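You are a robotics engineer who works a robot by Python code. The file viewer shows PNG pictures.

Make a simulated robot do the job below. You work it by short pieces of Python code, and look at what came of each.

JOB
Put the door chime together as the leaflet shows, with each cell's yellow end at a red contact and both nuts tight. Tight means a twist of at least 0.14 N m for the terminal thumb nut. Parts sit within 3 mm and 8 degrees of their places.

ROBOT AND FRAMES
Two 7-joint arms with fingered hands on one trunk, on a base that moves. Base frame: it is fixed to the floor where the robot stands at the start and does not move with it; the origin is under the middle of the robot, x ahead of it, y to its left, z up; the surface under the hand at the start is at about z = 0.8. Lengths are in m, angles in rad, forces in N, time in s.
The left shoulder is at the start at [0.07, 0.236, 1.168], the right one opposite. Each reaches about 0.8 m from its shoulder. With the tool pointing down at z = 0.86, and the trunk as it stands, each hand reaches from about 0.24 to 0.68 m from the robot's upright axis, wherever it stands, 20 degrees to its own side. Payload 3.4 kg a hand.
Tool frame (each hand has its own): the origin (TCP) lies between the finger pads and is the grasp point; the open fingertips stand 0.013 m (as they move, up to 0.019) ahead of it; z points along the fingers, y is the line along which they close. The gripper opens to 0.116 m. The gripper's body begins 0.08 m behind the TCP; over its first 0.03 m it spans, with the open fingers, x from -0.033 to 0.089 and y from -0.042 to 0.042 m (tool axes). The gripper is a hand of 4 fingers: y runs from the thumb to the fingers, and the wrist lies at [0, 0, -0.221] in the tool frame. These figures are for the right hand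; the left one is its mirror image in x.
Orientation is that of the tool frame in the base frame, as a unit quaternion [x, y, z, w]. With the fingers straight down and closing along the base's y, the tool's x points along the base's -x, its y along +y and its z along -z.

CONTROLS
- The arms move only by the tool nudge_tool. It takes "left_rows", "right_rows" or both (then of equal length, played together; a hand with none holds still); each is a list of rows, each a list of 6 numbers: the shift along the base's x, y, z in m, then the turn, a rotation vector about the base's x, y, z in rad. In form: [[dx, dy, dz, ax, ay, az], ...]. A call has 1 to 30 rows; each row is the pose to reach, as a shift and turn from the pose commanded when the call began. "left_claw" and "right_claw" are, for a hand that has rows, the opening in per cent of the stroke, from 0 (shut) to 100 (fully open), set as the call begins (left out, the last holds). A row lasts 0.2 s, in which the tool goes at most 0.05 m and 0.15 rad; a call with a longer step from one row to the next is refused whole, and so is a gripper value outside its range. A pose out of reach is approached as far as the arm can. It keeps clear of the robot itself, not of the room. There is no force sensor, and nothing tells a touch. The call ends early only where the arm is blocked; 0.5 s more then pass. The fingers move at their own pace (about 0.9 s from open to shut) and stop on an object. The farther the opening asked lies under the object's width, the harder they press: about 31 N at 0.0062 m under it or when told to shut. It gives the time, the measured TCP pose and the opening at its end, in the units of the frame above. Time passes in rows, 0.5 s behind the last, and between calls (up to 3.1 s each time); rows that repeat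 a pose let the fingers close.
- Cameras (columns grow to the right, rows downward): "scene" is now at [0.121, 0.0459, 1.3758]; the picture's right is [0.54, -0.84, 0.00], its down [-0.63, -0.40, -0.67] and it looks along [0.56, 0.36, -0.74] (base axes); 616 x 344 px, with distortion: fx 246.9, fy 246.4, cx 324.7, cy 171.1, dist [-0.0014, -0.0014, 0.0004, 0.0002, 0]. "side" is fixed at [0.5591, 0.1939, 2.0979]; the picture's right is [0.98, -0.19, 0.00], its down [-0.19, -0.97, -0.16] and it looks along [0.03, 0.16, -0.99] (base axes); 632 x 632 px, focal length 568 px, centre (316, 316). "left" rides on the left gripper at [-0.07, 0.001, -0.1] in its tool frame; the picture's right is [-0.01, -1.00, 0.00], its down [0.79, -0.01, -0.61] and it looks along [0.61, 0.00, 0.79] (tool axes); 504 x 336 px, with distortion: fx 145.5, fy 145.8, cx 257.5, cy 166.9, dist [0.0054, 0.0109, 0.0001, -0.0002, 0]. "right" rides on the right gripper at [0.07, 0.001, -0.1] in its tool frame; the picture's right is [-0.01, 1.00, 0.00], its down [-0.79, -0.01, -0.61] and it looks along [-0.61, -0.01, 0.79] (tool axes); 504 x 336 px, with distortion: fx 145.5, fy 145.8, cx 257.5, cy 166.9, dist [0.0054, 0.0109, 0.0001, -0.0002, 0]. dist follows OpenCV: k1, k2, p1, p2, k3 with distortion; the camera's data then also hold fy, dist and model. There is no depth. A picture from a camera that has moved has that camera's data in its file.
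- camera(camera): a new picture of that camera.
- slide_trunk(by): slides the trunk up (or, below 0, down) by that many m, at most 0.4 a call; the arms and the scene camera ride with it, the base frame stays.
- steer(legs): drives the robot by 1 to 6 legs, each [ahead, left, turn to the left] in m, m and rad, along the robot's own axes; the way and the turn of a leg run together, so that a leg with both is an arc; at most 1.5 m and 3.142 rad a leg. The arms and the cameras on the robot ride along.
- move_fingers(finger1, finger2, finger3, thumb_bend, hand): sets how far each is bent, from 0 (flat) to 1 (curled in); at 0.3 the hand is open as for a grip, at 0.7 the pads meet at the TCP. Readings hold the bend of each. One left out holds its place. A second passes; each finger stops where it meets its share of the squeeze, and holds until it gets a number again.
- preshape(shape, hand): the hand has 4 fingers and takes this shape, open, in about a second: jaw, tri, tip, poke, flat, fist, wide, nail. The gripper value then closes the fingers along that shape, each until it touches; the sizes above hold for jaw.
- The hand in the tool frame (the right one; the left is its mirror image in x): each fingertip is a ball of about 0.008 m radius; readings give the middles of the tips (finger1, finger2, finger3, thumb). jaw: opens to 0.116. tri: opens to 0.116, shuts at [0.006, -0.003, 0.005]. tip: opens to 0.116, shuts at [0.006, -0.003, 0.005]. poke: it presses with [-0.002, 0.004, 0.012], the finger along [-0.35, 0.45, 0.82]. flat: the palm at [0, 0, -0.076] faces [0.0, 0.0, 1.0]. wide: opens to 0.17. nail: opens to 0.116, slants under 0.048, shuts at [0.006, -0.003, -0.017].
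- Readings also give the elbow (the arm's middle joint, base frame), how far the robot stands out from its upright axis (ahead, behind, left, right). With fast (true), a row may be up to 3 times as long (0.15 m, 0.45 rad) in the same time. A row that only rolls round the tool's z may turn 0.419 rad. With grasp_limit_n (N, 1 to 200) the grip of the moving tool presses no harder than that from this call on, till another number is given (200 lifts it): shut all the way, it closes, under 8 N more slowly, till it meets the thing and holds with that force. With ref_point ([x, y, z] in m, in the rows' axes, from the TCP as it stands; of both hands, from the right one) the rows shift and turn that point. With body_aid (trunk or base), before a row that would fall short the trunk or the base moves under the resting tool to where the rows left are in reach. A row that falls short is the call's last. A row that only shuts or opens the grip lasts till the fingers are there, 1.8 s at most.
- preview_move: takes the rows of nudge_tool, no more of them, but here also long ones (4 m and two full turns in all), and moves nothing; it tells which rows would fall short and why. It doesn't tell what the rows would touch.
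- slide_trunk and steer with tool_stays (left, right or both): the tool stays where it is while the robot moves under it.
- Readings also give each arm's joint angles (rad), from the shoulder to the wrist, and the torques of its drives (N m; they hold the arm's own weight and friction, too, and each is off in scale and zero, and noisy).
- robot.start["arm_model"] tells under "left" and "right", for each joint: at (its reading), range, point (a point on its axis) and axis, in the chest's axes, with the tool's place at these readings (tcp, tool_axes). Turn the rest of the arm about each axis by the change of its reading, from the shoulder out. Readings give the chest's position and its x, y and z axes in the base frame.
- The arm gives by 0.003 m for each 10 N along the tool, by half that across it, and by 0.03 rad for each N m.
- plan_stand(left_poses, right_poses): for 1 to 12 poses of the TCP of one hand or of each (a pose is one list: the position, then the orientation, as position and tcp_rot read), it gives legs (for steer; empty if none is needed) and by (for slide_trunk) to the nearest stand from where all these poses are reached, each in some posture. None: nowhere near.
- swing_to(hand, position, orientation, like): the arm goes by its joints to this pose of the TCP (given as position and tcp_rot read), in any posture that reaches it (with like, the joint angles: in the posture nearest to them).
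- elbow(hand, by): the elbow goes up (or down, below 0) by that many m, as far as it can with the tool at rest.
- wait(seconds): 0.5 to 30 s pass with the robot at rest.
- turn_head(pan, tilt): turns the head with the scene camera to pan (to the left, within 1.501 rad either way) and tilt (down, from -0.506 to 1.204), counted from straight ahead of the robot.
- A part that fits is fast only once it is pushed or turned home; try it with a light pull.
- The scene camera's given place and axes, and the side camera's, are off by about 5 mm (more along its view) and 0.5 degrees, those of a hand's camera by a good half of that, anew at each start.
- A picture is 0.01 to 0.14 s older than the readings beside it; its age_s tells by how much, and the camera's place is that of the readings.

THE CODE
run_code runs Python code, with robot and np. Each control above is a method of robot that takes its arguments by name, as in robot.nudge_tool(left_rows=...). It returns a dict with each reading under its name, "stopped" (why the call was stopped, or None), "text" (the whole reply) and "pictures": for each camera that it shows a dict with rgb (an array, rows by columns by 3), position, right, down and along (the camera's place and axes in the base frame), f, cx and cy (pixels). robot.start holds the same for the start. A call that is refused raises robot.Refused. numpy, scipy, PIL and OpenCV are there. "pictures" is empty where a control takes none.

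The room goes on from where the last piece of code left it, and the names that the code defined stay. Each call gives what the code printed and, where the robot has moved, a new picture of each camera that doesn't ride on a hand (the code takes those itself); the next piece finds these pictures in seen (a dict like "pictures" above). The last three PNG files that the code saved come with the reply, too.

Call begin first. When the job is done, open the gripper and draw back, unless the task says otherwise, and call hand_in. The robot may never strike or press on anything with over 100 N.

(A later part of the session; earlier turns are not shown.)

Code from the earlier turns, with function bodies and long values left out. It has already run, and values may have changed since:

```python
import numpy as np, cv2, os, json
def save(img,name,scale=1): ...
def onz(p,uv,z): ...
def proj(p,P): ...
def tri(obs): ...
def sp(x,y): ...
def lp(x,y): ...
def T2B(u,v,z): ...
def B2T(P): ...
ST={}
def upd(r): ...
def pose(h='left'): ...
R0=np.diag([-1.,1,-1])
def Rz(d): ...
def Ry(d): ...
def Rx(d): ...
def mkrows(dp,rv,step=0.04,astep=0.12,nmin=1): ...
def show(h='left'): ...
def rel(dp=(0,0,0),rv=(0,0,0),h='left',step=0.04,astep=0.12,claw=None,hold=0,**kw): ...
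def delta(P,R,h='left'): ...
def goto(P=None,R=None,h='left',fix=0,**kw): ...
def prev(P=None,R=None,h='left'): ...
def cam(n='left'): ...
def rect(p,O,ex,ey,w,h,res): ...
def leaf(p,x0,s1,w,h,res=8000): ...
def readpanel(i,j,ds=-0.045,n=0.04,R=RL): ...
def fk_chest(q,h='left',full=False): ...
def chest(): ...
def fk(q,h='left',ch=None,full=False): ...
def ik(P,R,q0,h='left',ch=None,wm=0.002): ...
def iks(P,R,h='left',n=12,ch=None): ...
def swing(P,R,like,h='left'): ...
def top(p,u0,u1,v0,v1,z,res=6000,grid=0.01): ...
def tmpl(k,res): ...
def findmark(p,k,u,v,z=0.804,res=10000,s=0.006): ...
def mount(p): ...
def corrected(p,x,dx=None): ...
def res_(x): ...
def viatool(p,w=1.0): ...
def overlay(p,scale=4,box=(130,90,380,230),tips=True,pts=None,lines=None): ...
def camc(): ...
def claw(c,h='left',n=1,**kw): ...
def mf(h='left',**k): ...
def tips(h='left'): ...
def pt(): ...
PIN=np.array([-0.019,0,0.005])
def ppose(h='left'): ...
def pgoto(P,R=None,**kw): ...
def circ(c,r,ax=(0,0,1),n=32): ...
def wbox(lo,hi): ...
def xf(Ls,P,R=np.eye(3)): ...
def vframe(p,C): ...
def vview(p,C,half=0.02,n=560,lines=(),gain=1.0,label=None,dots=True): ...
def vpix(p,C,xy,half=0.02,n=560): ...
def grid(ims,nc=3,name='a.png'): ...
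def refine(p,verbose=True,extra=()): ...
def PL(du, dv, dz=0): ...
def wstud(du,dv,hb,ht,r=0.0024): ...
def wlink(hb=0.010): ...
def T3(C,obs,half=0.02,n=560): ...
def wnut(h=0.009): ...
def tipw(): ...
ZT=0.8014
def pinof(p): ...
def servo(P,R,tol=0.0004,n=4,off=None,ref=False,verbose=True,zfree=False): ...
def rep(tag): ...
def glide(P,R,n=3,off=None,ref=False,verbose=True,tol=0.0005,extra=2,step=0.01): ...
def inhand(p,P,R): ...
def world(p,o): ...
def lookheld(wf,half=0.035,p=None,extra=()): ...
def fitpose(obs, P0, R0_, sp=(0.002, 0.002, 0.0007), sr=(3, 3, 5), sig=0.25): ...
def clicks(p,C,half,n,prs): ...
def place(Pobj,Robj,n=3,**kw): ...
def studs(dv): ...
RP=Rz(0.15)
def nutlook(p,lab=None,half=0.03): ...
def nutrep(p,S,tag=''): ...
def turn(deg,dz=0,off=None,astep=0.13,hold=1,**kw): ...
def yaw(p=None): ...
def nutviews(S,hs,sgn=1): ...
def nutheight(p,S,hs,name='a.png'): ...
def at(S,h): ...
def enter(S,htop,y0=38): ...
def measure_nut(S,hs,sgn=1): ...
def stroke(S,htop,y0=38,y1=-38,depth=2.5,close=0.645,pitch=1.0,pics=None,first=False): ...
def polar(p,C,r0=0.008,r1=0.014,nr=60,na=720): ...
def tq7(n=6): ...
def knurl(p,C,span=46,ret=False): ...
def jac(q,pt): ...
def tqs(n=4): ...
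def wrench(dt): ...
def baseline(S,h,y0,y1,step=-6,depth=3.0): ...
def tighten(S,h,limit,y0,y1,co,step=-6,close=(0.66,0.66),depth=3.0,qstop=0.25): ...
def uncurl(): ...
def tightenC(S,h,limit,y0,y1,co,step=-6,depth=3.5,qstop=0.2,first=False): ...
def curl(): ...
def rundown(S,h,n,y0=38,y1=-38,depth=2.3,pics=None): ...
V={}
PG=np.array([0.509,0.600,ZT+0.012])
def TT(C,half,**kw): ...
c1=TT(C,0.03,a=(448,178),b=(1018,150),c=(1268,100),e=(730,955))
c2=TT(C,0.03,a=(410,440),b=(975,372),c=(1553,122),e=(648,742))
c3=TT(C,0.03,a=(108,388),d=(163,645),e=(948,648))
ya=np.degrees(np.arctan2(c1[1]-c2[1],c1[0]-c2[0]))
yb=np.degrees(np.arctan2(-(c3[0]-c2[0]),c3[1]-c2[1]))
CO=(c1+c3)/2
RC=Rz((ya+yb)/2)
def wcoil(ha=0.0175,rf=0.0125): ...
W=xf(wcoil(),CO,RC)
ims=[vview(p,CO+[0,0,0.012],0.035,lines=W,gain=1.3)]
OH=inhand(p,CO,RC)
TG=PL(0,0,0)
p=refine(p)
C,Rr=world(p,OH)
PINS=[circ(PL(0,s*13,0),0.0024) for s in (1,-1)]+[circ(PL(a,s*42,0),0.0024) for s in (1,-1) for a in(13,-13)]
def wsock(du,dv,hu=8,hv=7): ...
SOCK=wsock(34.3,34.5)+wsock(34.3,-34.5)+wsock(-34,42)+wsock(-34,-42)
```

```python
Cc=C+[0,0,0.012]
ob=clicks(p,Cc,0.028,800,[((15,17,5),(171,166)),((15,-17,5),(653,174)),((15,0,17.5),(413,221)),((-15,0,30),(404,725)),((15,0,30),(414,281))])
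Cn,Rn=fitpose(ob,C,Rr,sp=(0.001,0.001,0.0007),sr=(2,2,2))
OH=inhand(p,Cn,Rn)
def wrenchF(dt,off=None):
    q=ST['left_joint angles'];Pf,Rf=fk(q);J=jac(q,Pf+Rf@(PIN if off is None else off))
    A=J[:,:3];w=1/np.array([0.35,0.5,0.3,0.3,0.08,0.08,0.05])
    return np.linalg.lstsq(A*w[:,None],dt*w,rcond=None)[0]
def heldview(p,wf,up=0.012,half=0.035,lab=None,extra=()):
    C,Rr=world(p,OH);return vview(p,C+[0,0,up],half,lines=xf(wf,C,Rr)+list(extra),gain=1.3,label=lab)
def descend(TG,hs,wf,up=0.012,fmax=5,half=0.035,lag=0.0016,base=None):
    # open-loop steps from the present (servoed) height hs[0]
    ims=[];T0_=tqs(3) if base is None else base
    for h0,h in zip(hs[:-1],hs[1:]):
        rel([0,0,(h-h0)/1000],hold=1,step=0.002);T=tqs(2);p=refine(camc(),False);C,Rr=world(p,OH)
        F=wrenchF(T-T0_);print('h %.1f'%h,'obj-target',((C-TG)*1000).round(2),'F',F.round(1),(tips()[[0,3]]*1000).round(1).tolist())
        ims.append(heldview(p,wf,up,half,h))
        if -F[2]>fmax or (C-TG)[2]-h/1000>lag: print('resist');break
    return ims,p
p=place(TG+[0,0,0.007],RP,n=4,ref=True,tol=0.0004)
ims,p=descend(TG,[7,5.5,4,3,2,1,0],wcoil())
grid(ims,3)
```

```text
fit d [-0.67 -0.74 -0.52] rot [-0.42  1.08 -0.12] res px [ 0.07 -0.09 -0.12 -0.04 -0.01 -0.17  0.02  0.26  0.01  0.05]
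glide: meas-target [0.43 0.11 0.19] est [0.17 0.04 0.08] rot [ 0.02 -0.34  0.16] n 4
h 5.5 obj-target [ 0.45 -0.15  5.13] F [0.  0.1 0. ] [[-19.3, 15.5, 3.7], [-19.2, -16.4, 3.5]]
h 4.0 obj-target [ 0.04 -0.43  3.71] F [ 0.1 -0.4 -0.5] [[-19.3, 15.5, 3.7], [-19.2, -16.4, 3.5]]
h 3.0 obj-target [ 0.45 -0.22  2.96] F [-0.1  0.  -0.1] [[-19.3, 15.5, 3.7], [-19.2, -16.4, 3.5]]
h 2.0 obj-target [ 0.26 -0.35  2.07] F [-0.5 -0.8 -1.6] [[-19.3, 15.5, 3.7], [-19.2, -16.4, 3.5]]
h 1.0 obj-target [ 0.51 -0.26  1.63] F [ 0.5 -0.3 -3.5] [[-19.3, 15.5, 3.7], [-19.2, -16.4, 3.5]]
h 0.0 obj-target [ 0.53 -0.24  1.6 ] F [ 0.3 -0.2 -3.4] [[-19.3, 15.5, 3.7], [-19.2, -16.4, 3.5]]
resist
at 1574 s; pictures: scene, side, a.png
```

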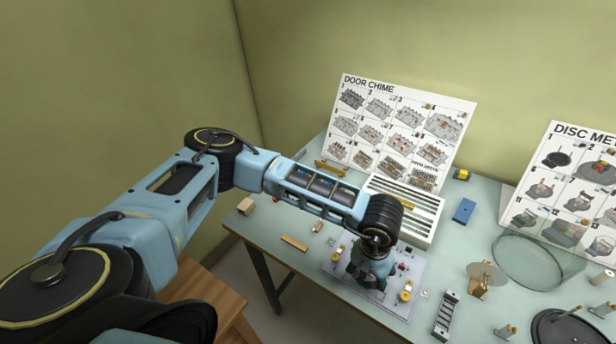

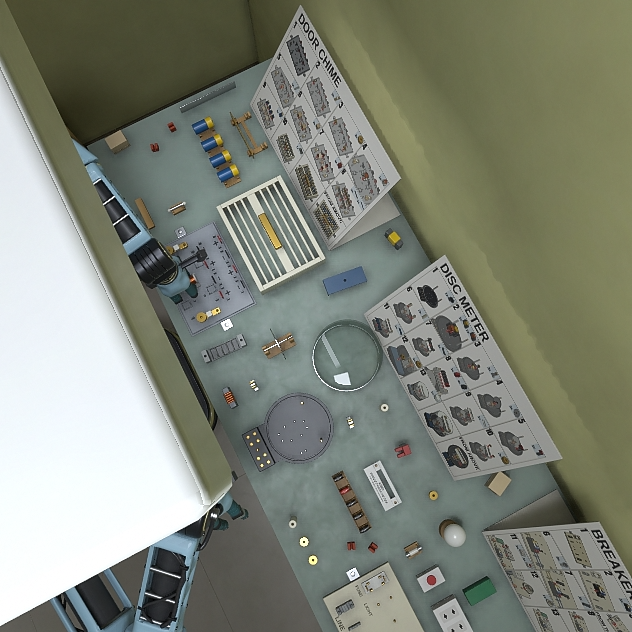

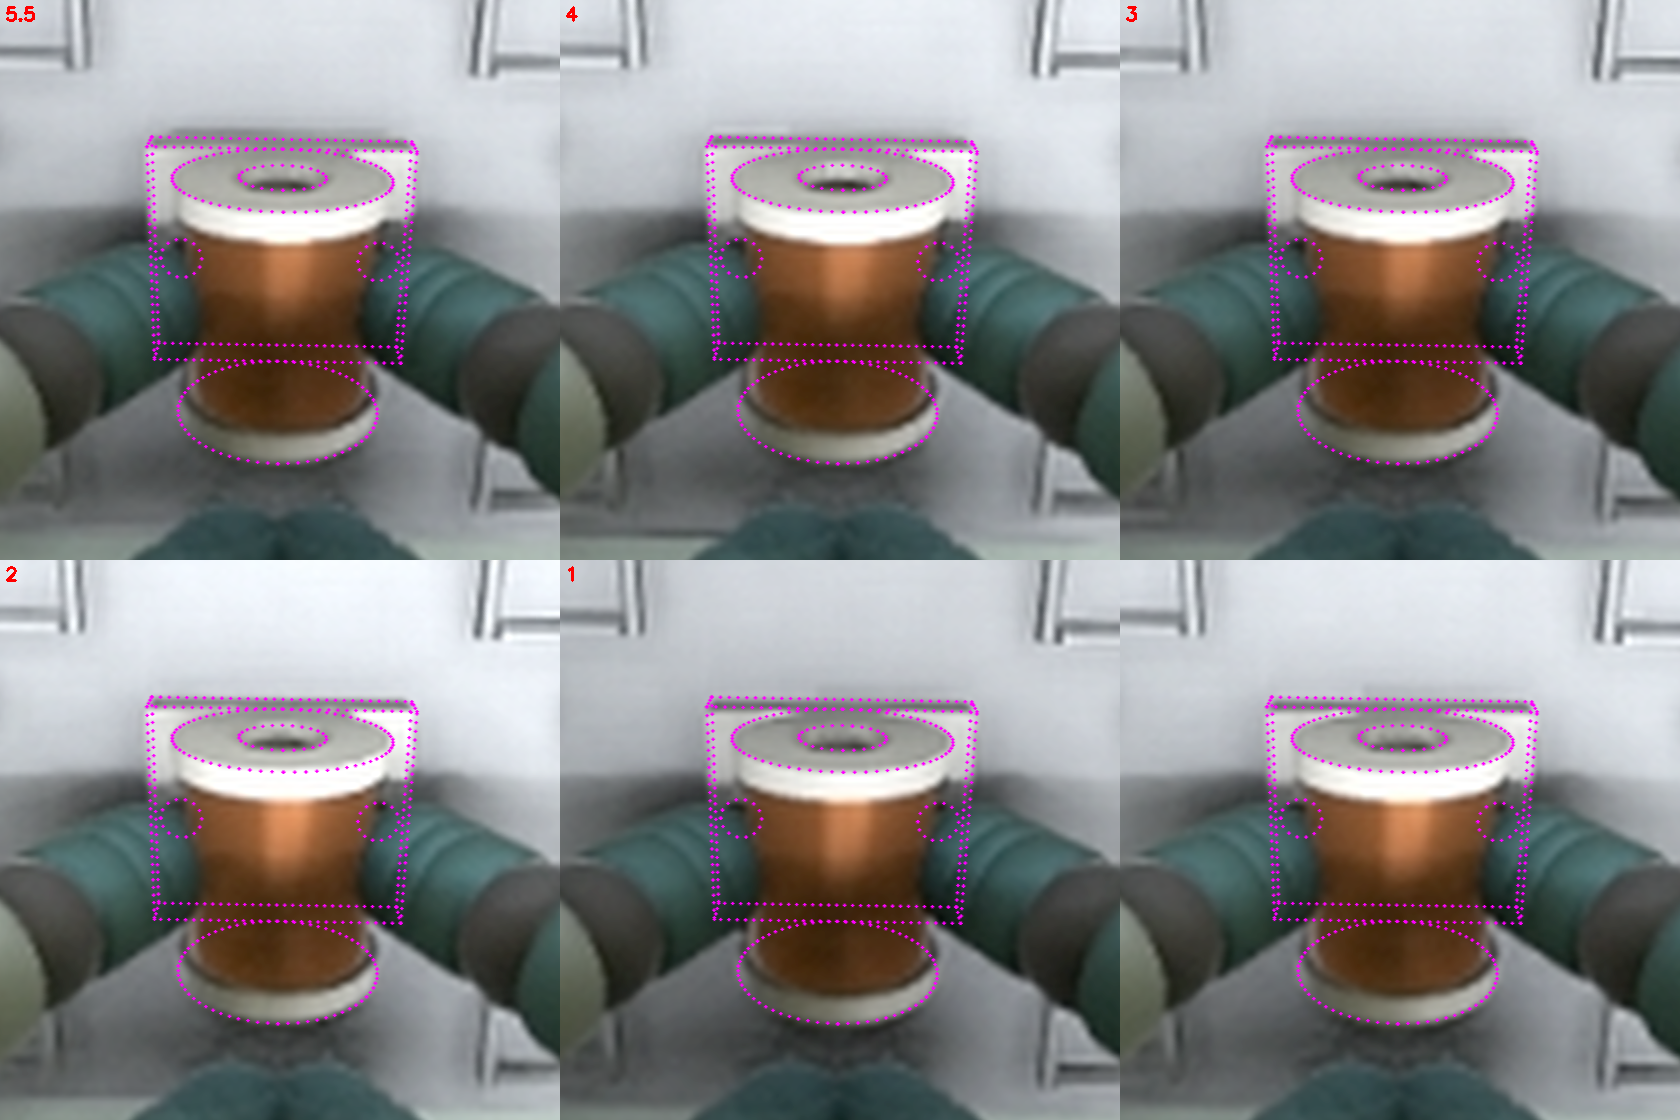

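```python
def FT(base,n=2): return wrenchF(tqs(n)-base)
# free-air baseline: from the earlier descent it is re-estimated by backing off
rel([0,0,0.002],hold=1);rel([0,0,-0.0003],hold=1);B0=tqs(4);print(B0.round(2))
claw(0,n=4,grasp_limit_n=22);pt()
ims,p=descend(TG,[1.7,0.7,-0.3,-1.3,-2.3,-3.3,-4.3],wcoil(),fmax=14,lag=0.01,base=B0)
grid(ims,3)
```

```text
[10.1  -0.37  5.09  1.82  0.05 -0.12  0.04]
0.0123 [0.66, 0.72, 0.72, 0.64] [[-19.4, 14.9, 4.7], [18.8, 5.3, 2.6], [18.6, -5.1, 3.2], [-19.0, -15.4, 3.7]]
h 0.7 obj-target [ 0.58 -0.01  1.99] F [-0.3 -0.6 -3.2] [[-19.4, 14.9, 4.7], [-19.0, -15.4, 3.7]]
h -0.3 obj-target [ 0.6  -0.    1.88] F [-0.1 -1.3 -5.8] [[-19.4, 14.9, 4.7], [-19.0, -15.4, 3.7]]
h -1.3 obj-target [ 0.72 -0.06  1.47] F [ 0.2 -1.5 -8.1] [[-19.4, 14.9, 4.7], [-19.0, -15.4, 3.7]]
h -2.3 obj-target [ 0.72 -0.06  1.47] F [ 0.  -1.3 -8. ] [[-19.4, 14.9, 4.7], [-19.0, -15.4, 3.7]]
h -3.3 obj-target [ 0.79 -0.04  1.35] F [  0.3  -1.7 -10.9] [[-19.4, 14.9, 4.7], [-19.0, -15.4, 3.7]]
h -4.3 obj-target [ 0.84 -0.09  1.19] F [  0.3  -2.3 -13.1] [[-19.4, 14.9, 4.7], [-19.0, -15.4, 3.7]]
at 1583 s; pictures: scene, side, a.png
```

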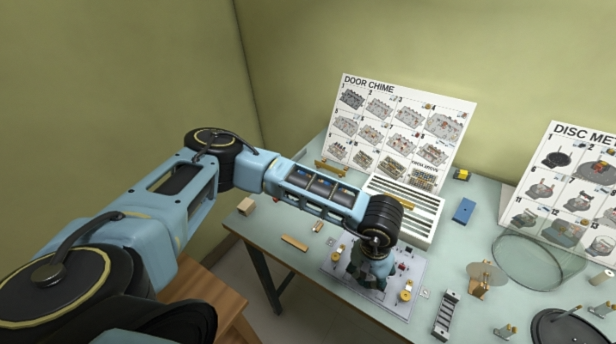

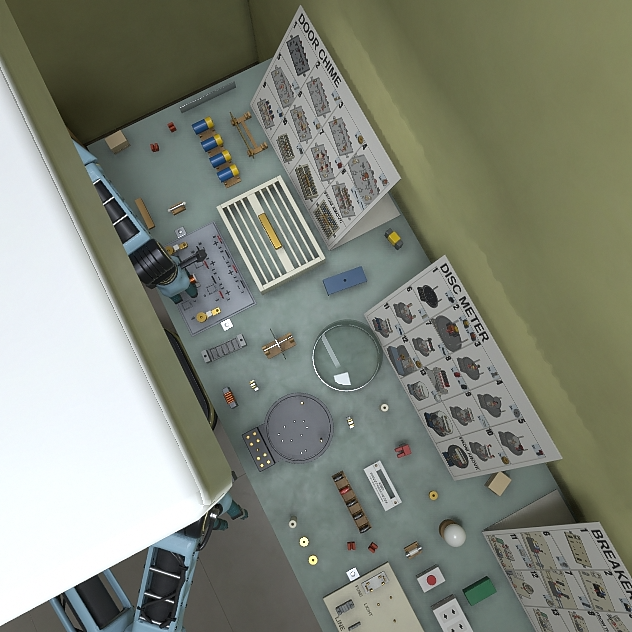

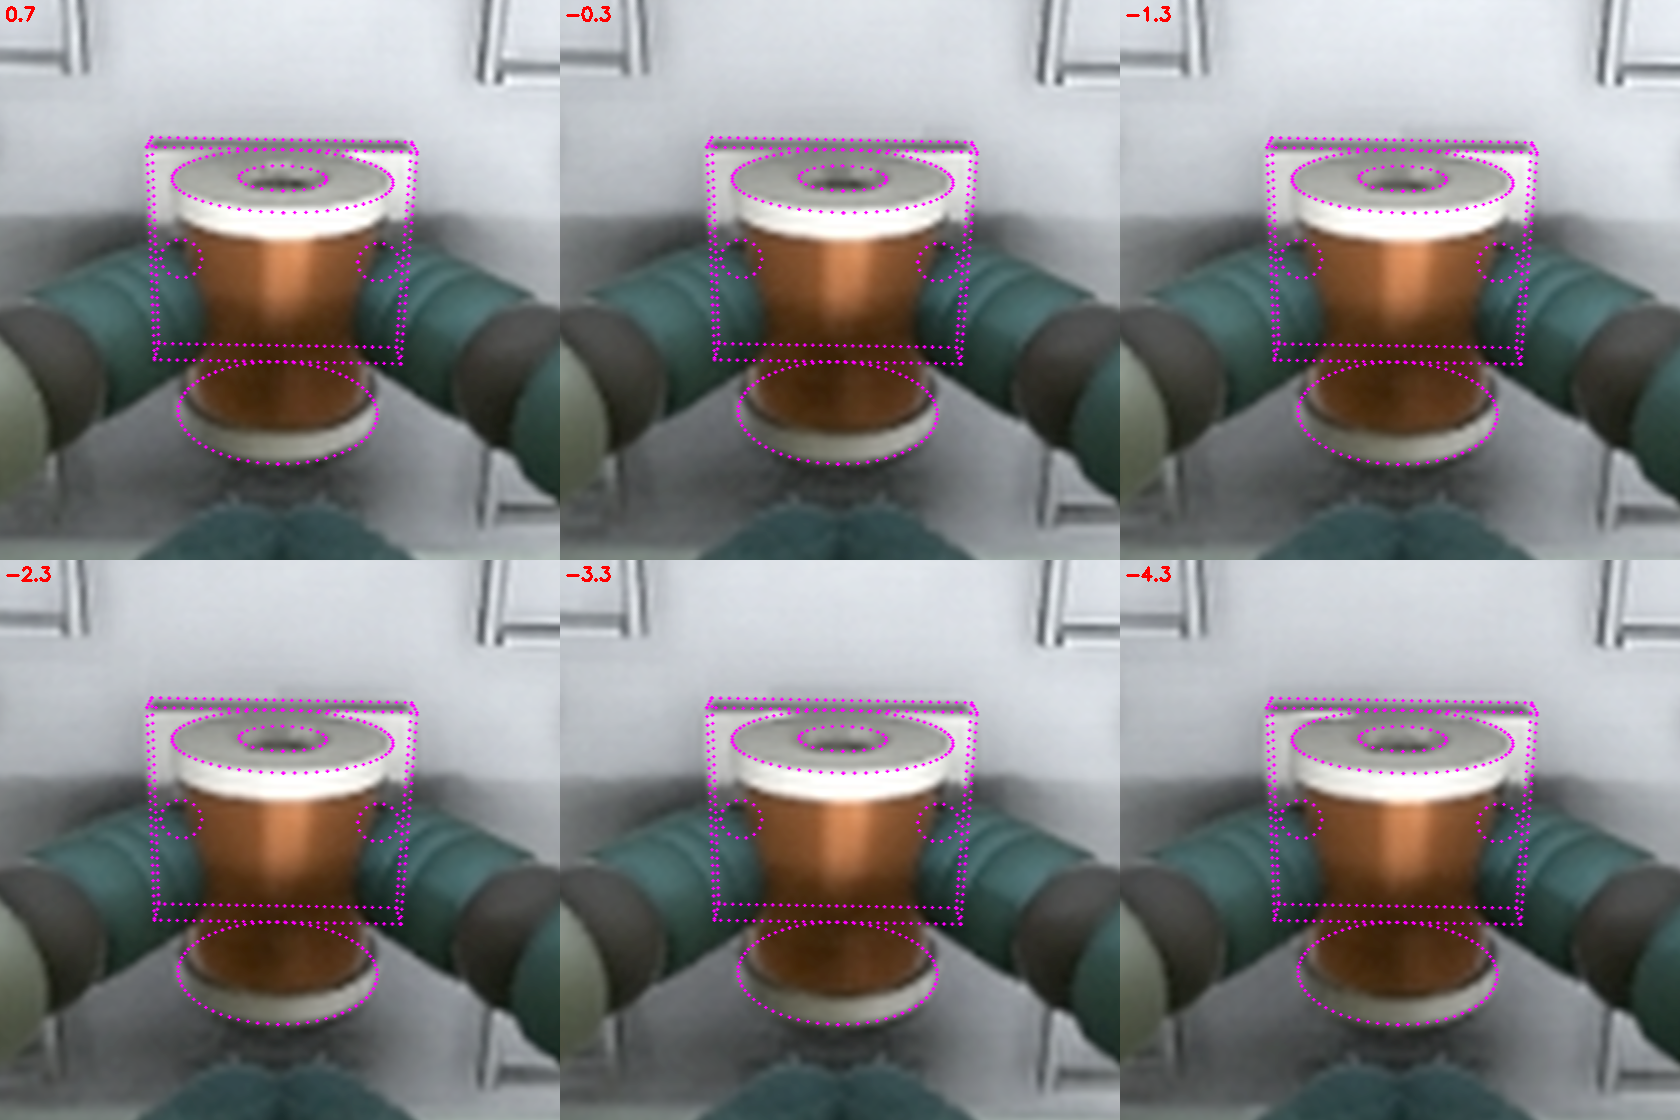

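```python
rel([0,0,0.0058],hold=1,step=0.002)
for i in range(3):
    p=refine(camc(),False);C,Rr=world(p,OH);print(((C-TG)*1000).round(2),FT(B0).round(1))
    if i<2: rel([0,0,0.001],hold=1)
rel([0,0,-0.003],hold=1);p=refine(camc(),False);C,Rr=world(p,OH);print(((C-TG)*1000).round(2),FT(B0).round(1))
claw(32,n=4)
rel([0,0,0.04],step=0.01);claw(70,n=3)
V={}
for name,P,R in [('a',[0.46,0.42,0.875],Ry(-20)@R0),('b',[0.52,0.42,0.875],Ry(5)@R0),('c',[0.47,0.37,0.875],Rz(-90)@Ry(10)@R0),('d',[0.47,0.47,0.875],Rz(90)@Ry(10)@R0)]:
    if name=='d': pgoto([0.47,0.42,0.885],R0)
    pgoto(P,R,hold=2);V[name]=refine(camc())
grid([vview(V[k],TG+[0,0,0.012],0.03,gain=1.2,label=k,lines=xf(wcoil(),TG,RP) if j else []) for j in (1,0) for k in 'bcd'],3)
```

```text
[0.65 0.03 2.28] [-0.8 -0.4 -1.3]
[0.58 0.05 2.65] [0.2 0.5 1.3]
[0.5  0.09 3.1 ] [-0.7  0.1  1.8]
[ 0.61 -0.07  2.87] [ 0.5 -0.7 -5.4]
refine 8 [-0.66  0.05  0.11] [ 0.08  0.   -0.07]
refine 8 [-0.14  0.89 -0.52] [0.04 0.05 0.03]
refine 4 [ 0.05 -0.5   0.44] [-0.01 -0.04 -0.03]
refine 4 [-0.11 -0.69  0.07] [ 0.01 -0.01 -0.05]
at 1605 s; pictures: scene, side, a.png
```

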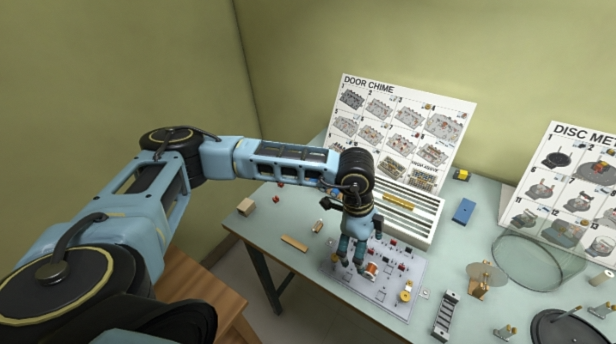

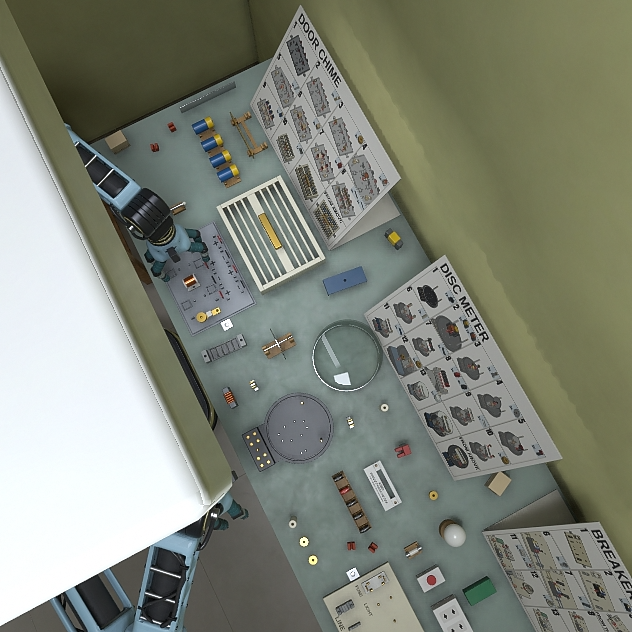

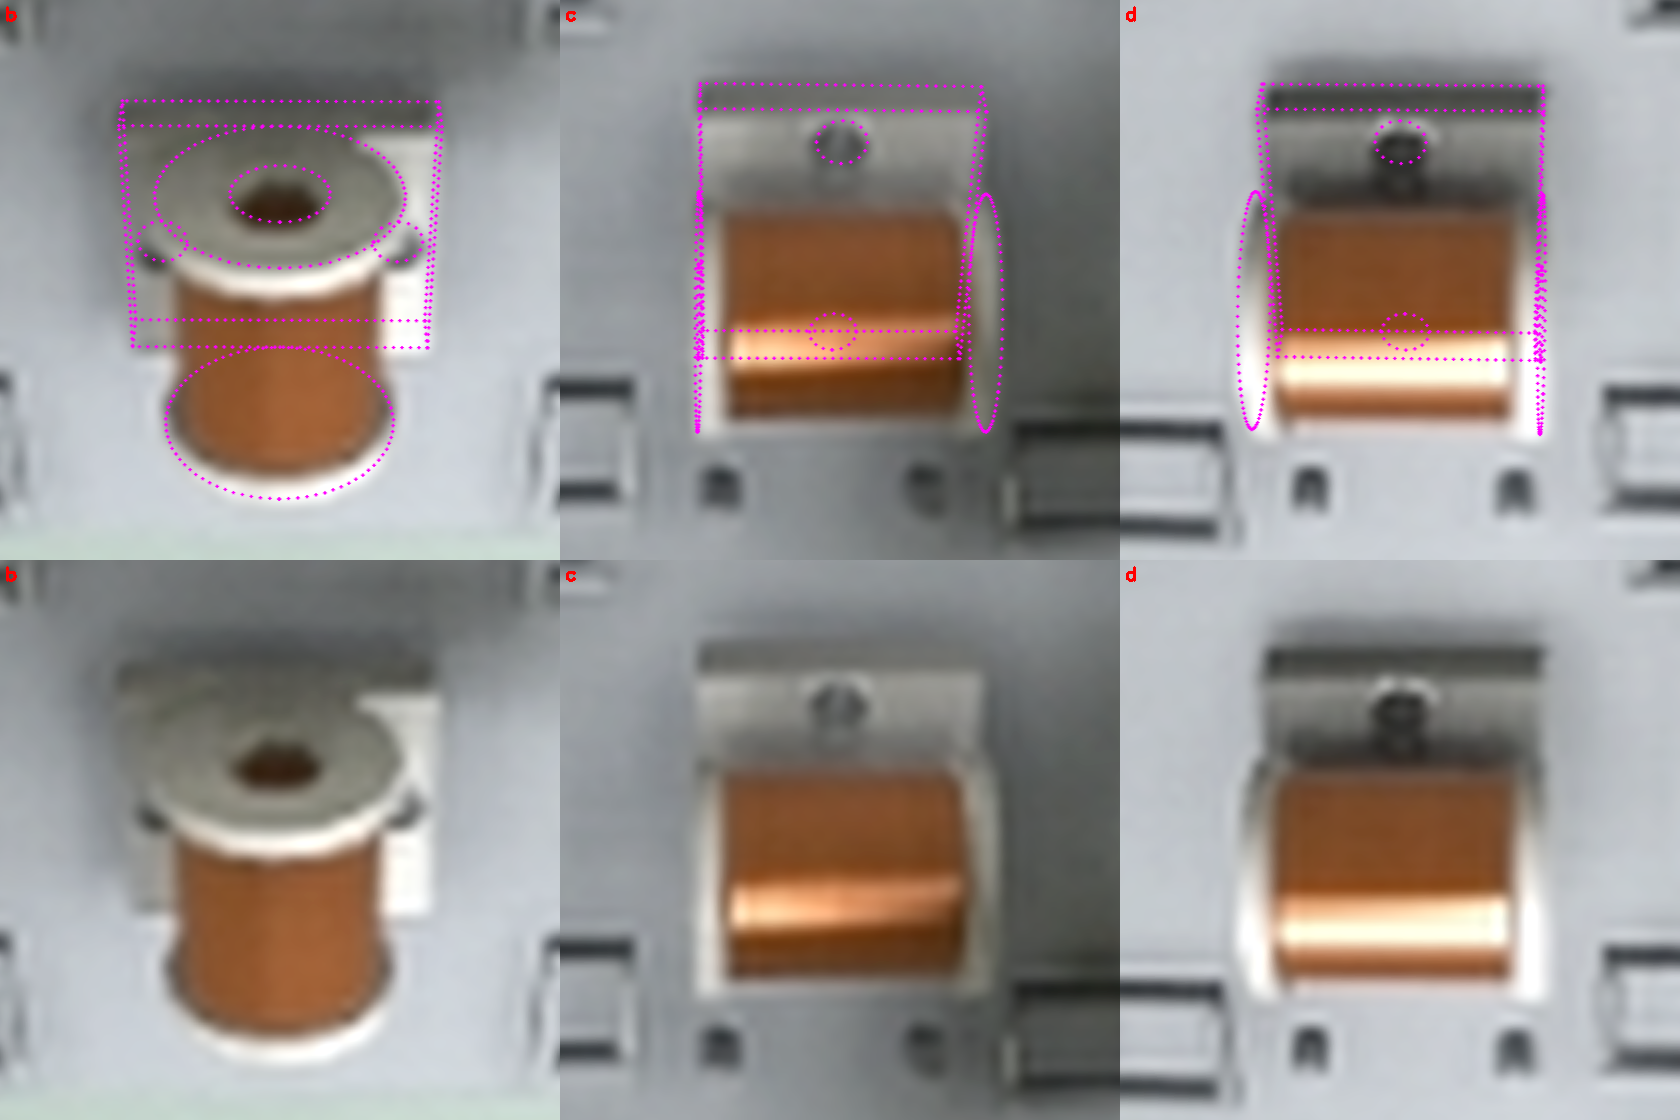

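```python
PG=np.array([0.5081,0.6013,0.8152]);RG=Rz(0.3)
def wplg():
    X=(1,0,0)
    return [circ([s*0.0195,0,0],0.0037) for s in(1,-1)]+[np.array([[-0.0165,s*0.0039,0],[0.0165,s*0.0039,0]]) for s in(1,-1)]
pgoto([0.49,0.52,0.885],R0)
G=PG+[-0.006,0,0.003]
pgoto(G+[0,0,0.04],RG@R0);claw(14,n=5);pt()
p=glide(G+[0,0,0.015],RG@R0,n=2)
ims=[vview(p,PG,0.035,lines=xf(wplg(),PG,RG),gain=1.3)]
p=glide(G,RG@R0,n=4)
ims.append(vview(p,PG,0.035,lines=xf(wplg(),PG,RG),gain=1.3))
claw(0,n=9,grasp_limit_n=6);upd(robot.wait(seconds=1));pt()
p=camc();ims.append(vview(p,PG,0.035,lines=xf(wplg(),PG,RG),gain=1.3))
OH=inhand(p,PG,RG);pGrip=p
grid(ims,3)
```

```text
0.017 [0.65, 0.65, 0.65, 0.64] [[-18.4, 16.5, 4.9], [18.9, 15.7, 4.9], [19.2, -15.3, 4.0], [-18.8, -16.6, 4.6]]
glide: meas-target [-0.47 -0.02 -0.31] est [-0.19 -0.01 -0.12] rot [-0.26  0.04 -0.01] n 2
glide: meas-target [0.61 0.26 0.39] est [0.25 0.1  0.15] rot [ 0.04 -0.27 -0.04] n 5
0.0006 [0.69, 0.71, 0.71, 0.69] [[-19.3, 8.8, 5.5], [18.6, 5.9, 4.3], [18.5, -5.6, 3.9], [-19.0, -9.5, 5.2]]
at 1621 s; pictures: scene, side, a.png
```

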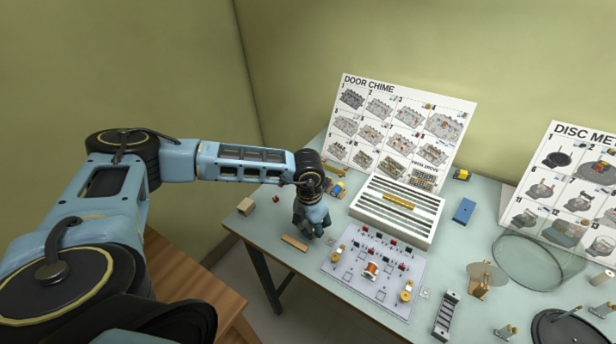

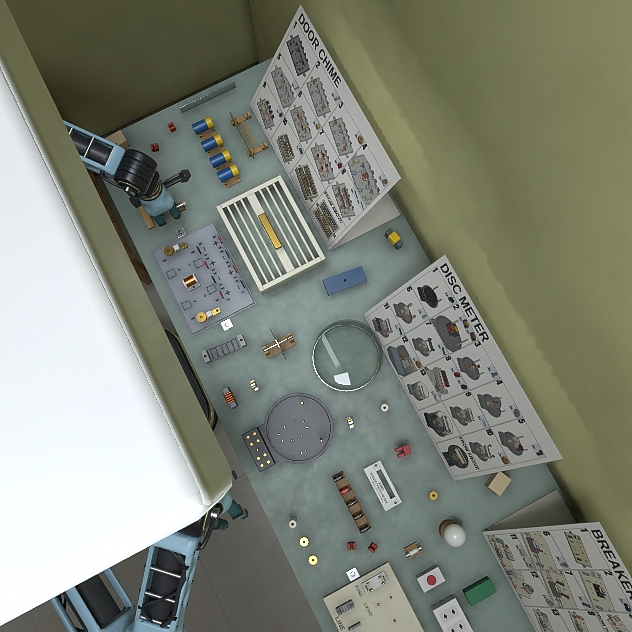

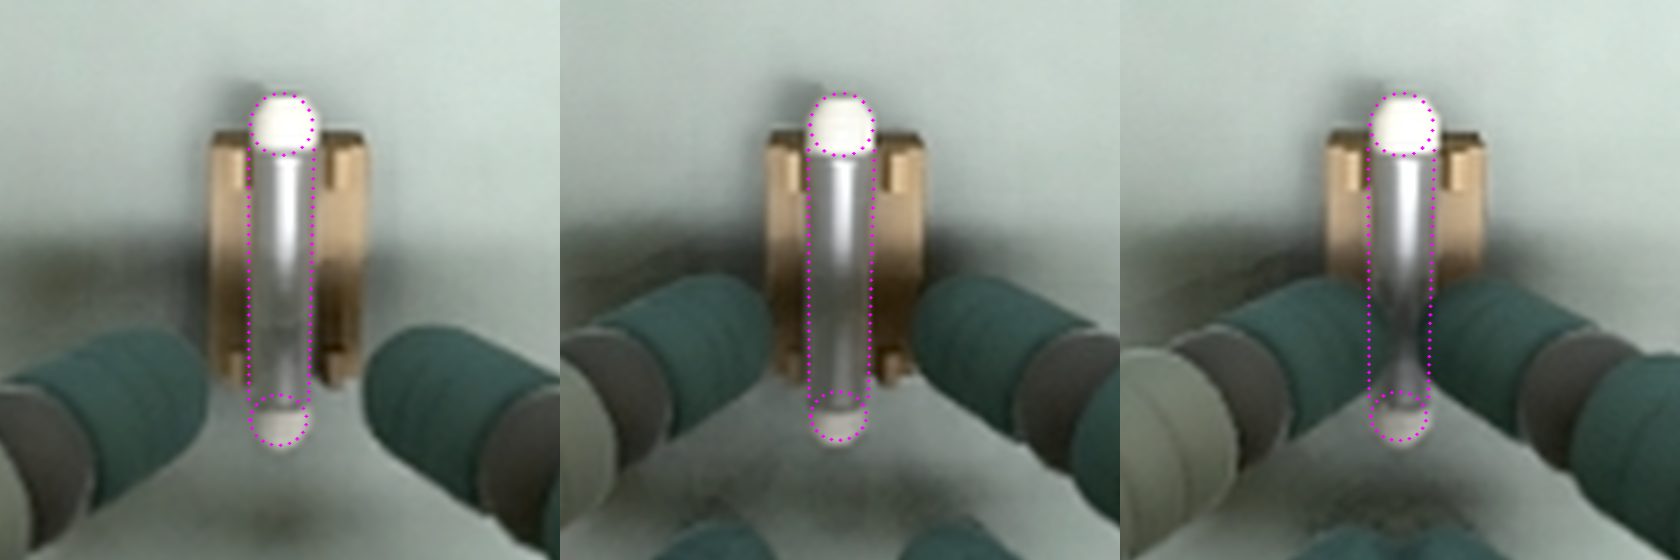

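```python
show()
```

```text
left P [0.4826 0.6017 0.8233] rpy [ 0.08 -0.24  0.31] w 0.0006 q [1.297, 1.122, -1.665, 1.927, -1.813, 1.292, -0.724] stop None
at 1621 s; pictures: none, as the robot has not moved
```

```python
p0=camc();pt()
rel([0,0,0.007],step=0.002,hold=1)
p1=camc();pt()
grid([lookheld(wplg(),p=pGrip),lookheld(wplg(),p=p0),lookheld(wplg(),p=p1)])
save(p1['rgb'],'b.png',2)
```

```text
0.0006 [0.69, 0.71, 0.71, 0.69] [[-19.3, 8.8, 5.5], [18.6, 5.9, 4.3], [18.5, -5.6, 3.9], [-19.0, -9.5, 5.2]]
0.0001 [0.72, 0.71, 0.71, 0.72] [[-19.5, 3.6, 2.6], [18.6, 5.9, 4.3], [18.5, -5.6, 3.9], [-18.6, -5.7, 3.5]]
at 1622 s; pictures: scene, side, a.png, b.png
```

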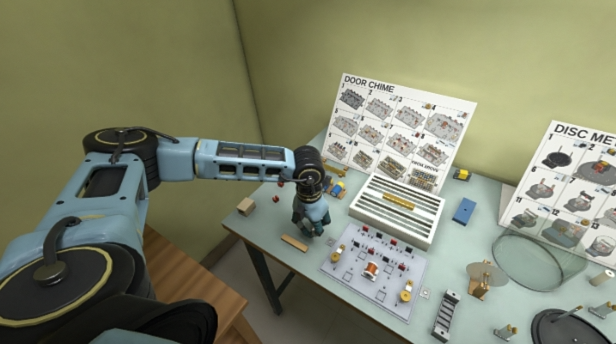

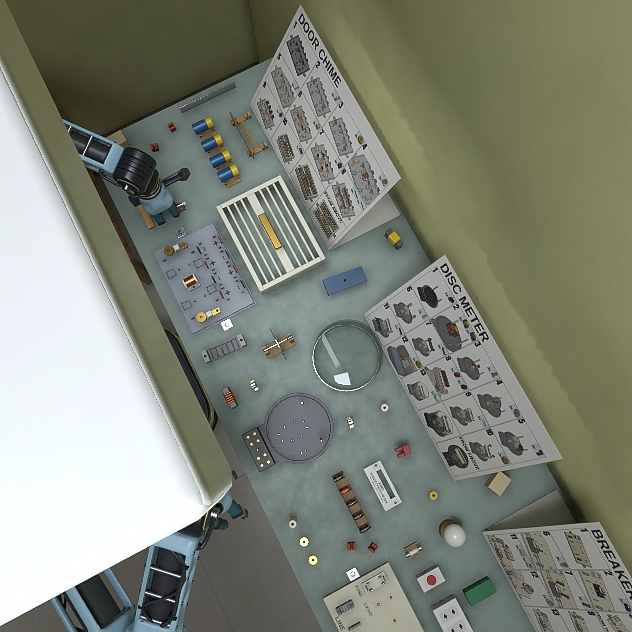

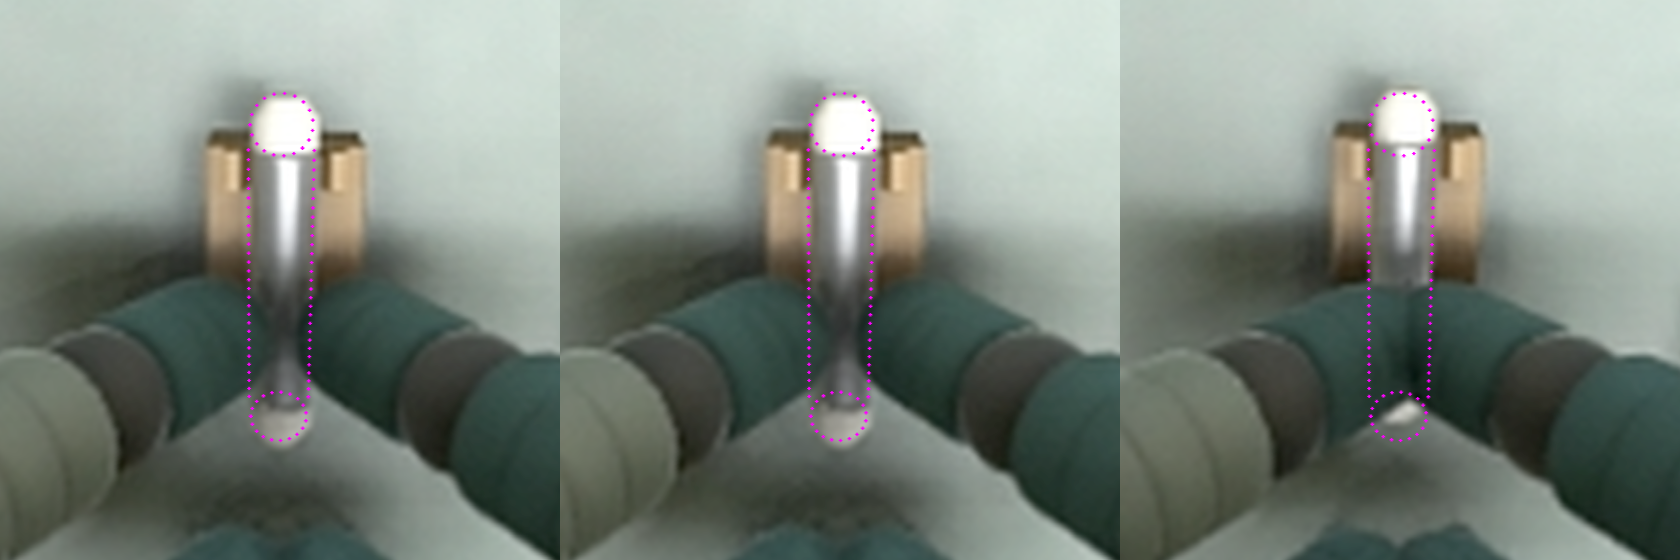

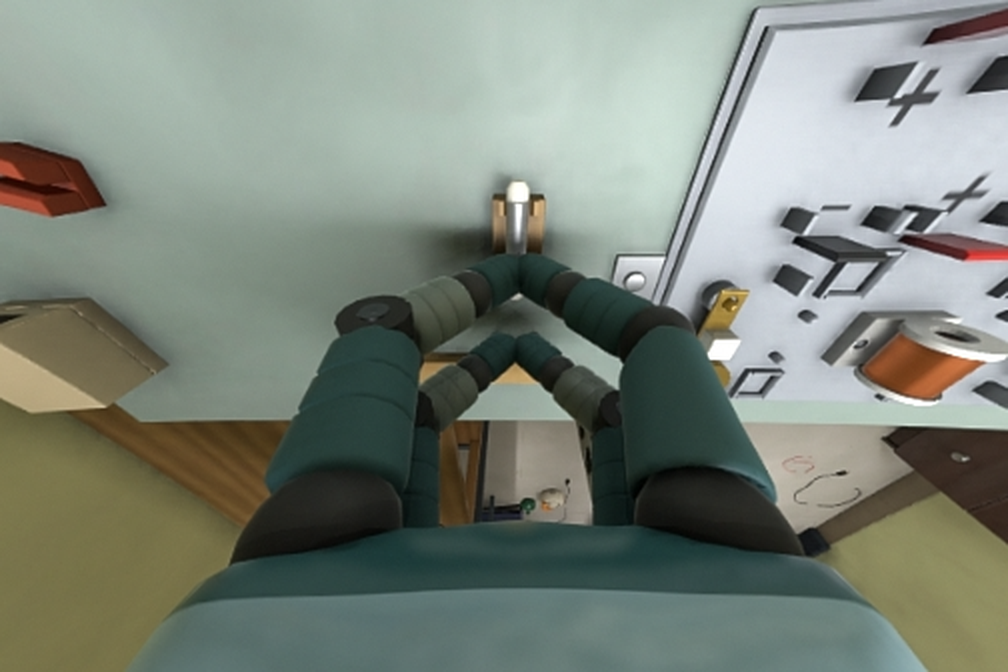

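```python
rel([0,0,0.035],step=0.01)
r=upd(robot.preshape(shape='nail',hand='left'));pt();print(ST['left_width'])
ims=[]
for c in (40,25,16,8,0):
    claw(c,n=2,grasp_limit_n=5);print(c,end=' ');pt()
    p=camc();Pt,Rt=p['tool']
    ims.append(vview(p,Pt+Rt@np.array([-0.006,-0.003,-0.005]),0.045,gain=1.3,label=c))
grid(ims)
ps=cam('scene');save(ps['rgb'][160:280,260:380],'b.png',6)
```

```text
0.1139 [0.34, 0.32, 0.32, 0.31] [[-19.5, 59.4, 6.6], [19.3, 62.8, 5.2], [19.1, -63.1, 5.5], [-19.6, -60.8, 5.8]]
0.1139
40 0.0453 [0.59, 0.59, 0.6, 0.48] [[-18.7, 27.8, -14.3], [19.4, 26.8, -13.8], [18.9, -26.8, -15.0], [-18.8, -27.6, -15.3]]
25 0.0283 [0.64, 0.64, 0.65, 0.48] [[-19.0, 22.5, -17.9], [19.1, 22.4, -18.4], [19.5, -22.1, -18.3], [-19.4, -21.6, -17.6]]
16 0.0188 [0.7, 0.7, 0.69, 0.48] [[-19.3, 17.2, -18.2], [18.5, 16.3, -18.4], [18.6, -17.2, -18.5], [-19.1, -18.0, -19.0]]
8 0.0097 [0.73, 0.73, 0.73, 0.48] [[-19.0, 12.2, -18.2], [18.5, 11.8, -18.3], [19.2, -11.7, -18.9], [-18.8, -12.4, -18.2]]
0 0.0002 [0.76, 0.76, 0.76, 0.55] [[-18.8, 6.0, -18.4], [19.2, 5.8, -17.7], [19.0, -5.9, -18.3], [-18.7, -5.8, -18.0]]
at 1631 s; pictures: scene, side, a.png, b.png
```

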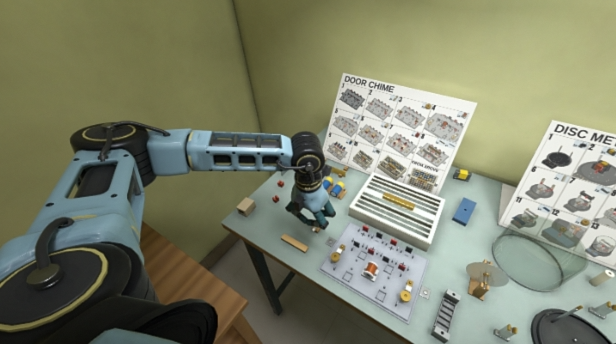

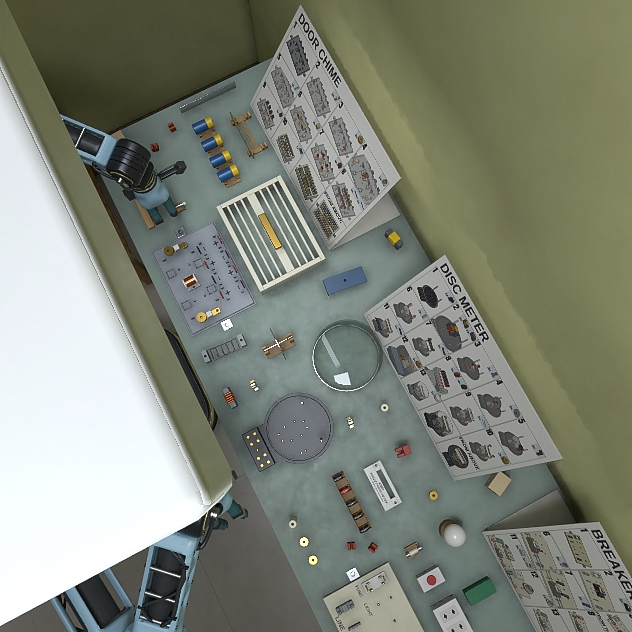

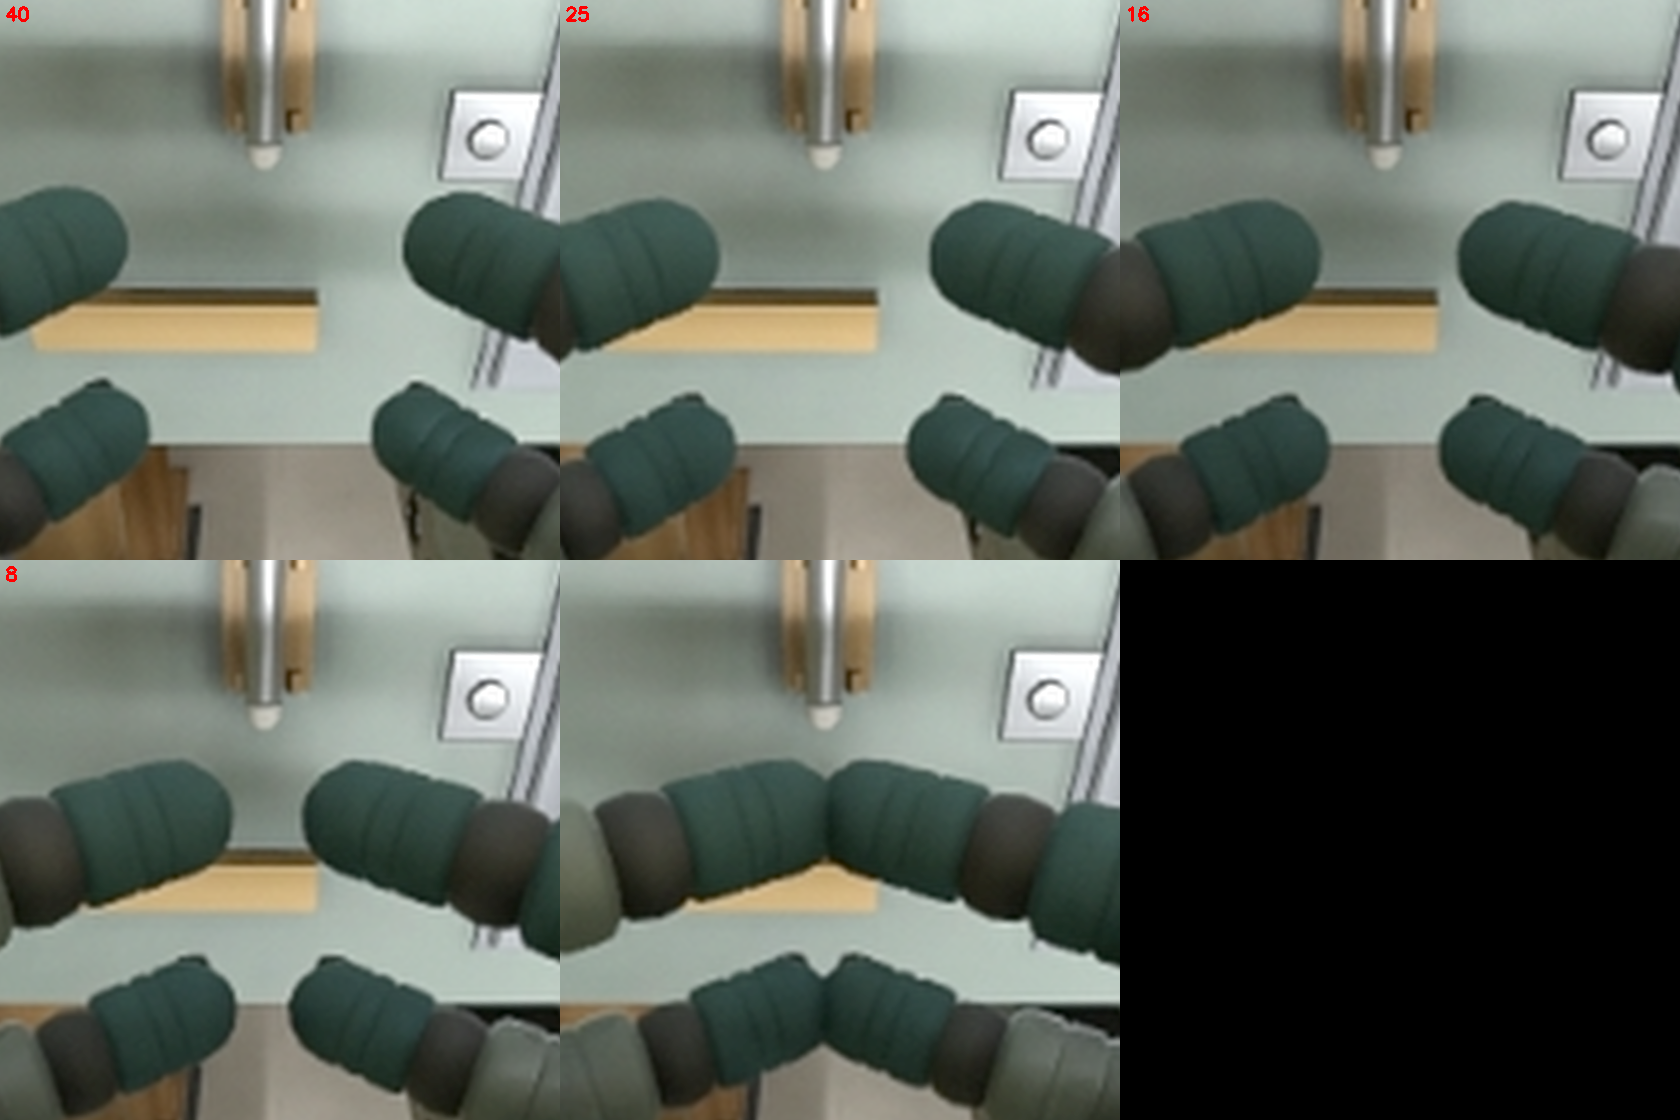

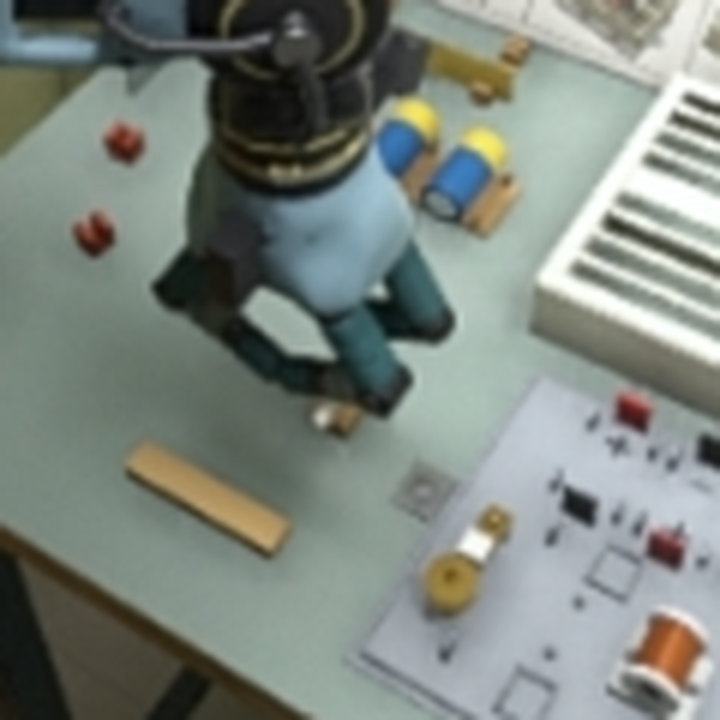

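```python
claw(16,n=3,grasp_limit_n=5);pt()
p=camc();Pt,Rt=p['tool'];tp=tips()
# rectify on the tool plane x=+0.019 (spare pair)
def toolplane(p,x,y0,y1,z0,z1,res=14000):
    Pt,Rt=p['tool']
    im=rect(p,Pt+Rt@np.array([x,y1,z0]),-Rt[:,1],Rt[:,2],y1-y0,z1-z0,res).copy()
    im=(255*(im/255.)**(1/1.7)).astype(np.uint8)
    for y in np.arange(-0.06,0.061,0.005):
        for z in np.arange(-0.05,0.02,0.005):
            cv2.circle(im,(int((y1-y)*res),int((z-z0)*res)),2,(255,0,255),-1)
    for t in p['tips']:
        if abs(t[0]-x)<0.01: cv2.circle(im,(int((y1-t[1])*res),int((t[2]-z0)*res)),int(0.008*res),(255,255,0),1)
    return im
save(toolplane(p,0.019,-0.055,0.055,-0.045,0.005),'a.png')
save(p['rgb'],'b.png',3)
```

```text
0.0187 [0.69, 0.69, 0.69, 0.48] [[-19.1, 17.1, -16.5], [19.5, 16.3, -17.4], [18.8, -18.1, -19.1], [-18.8, -17.6, -18.3]]
at 1633 s; pictures: scene, side, a.png, b.png
```

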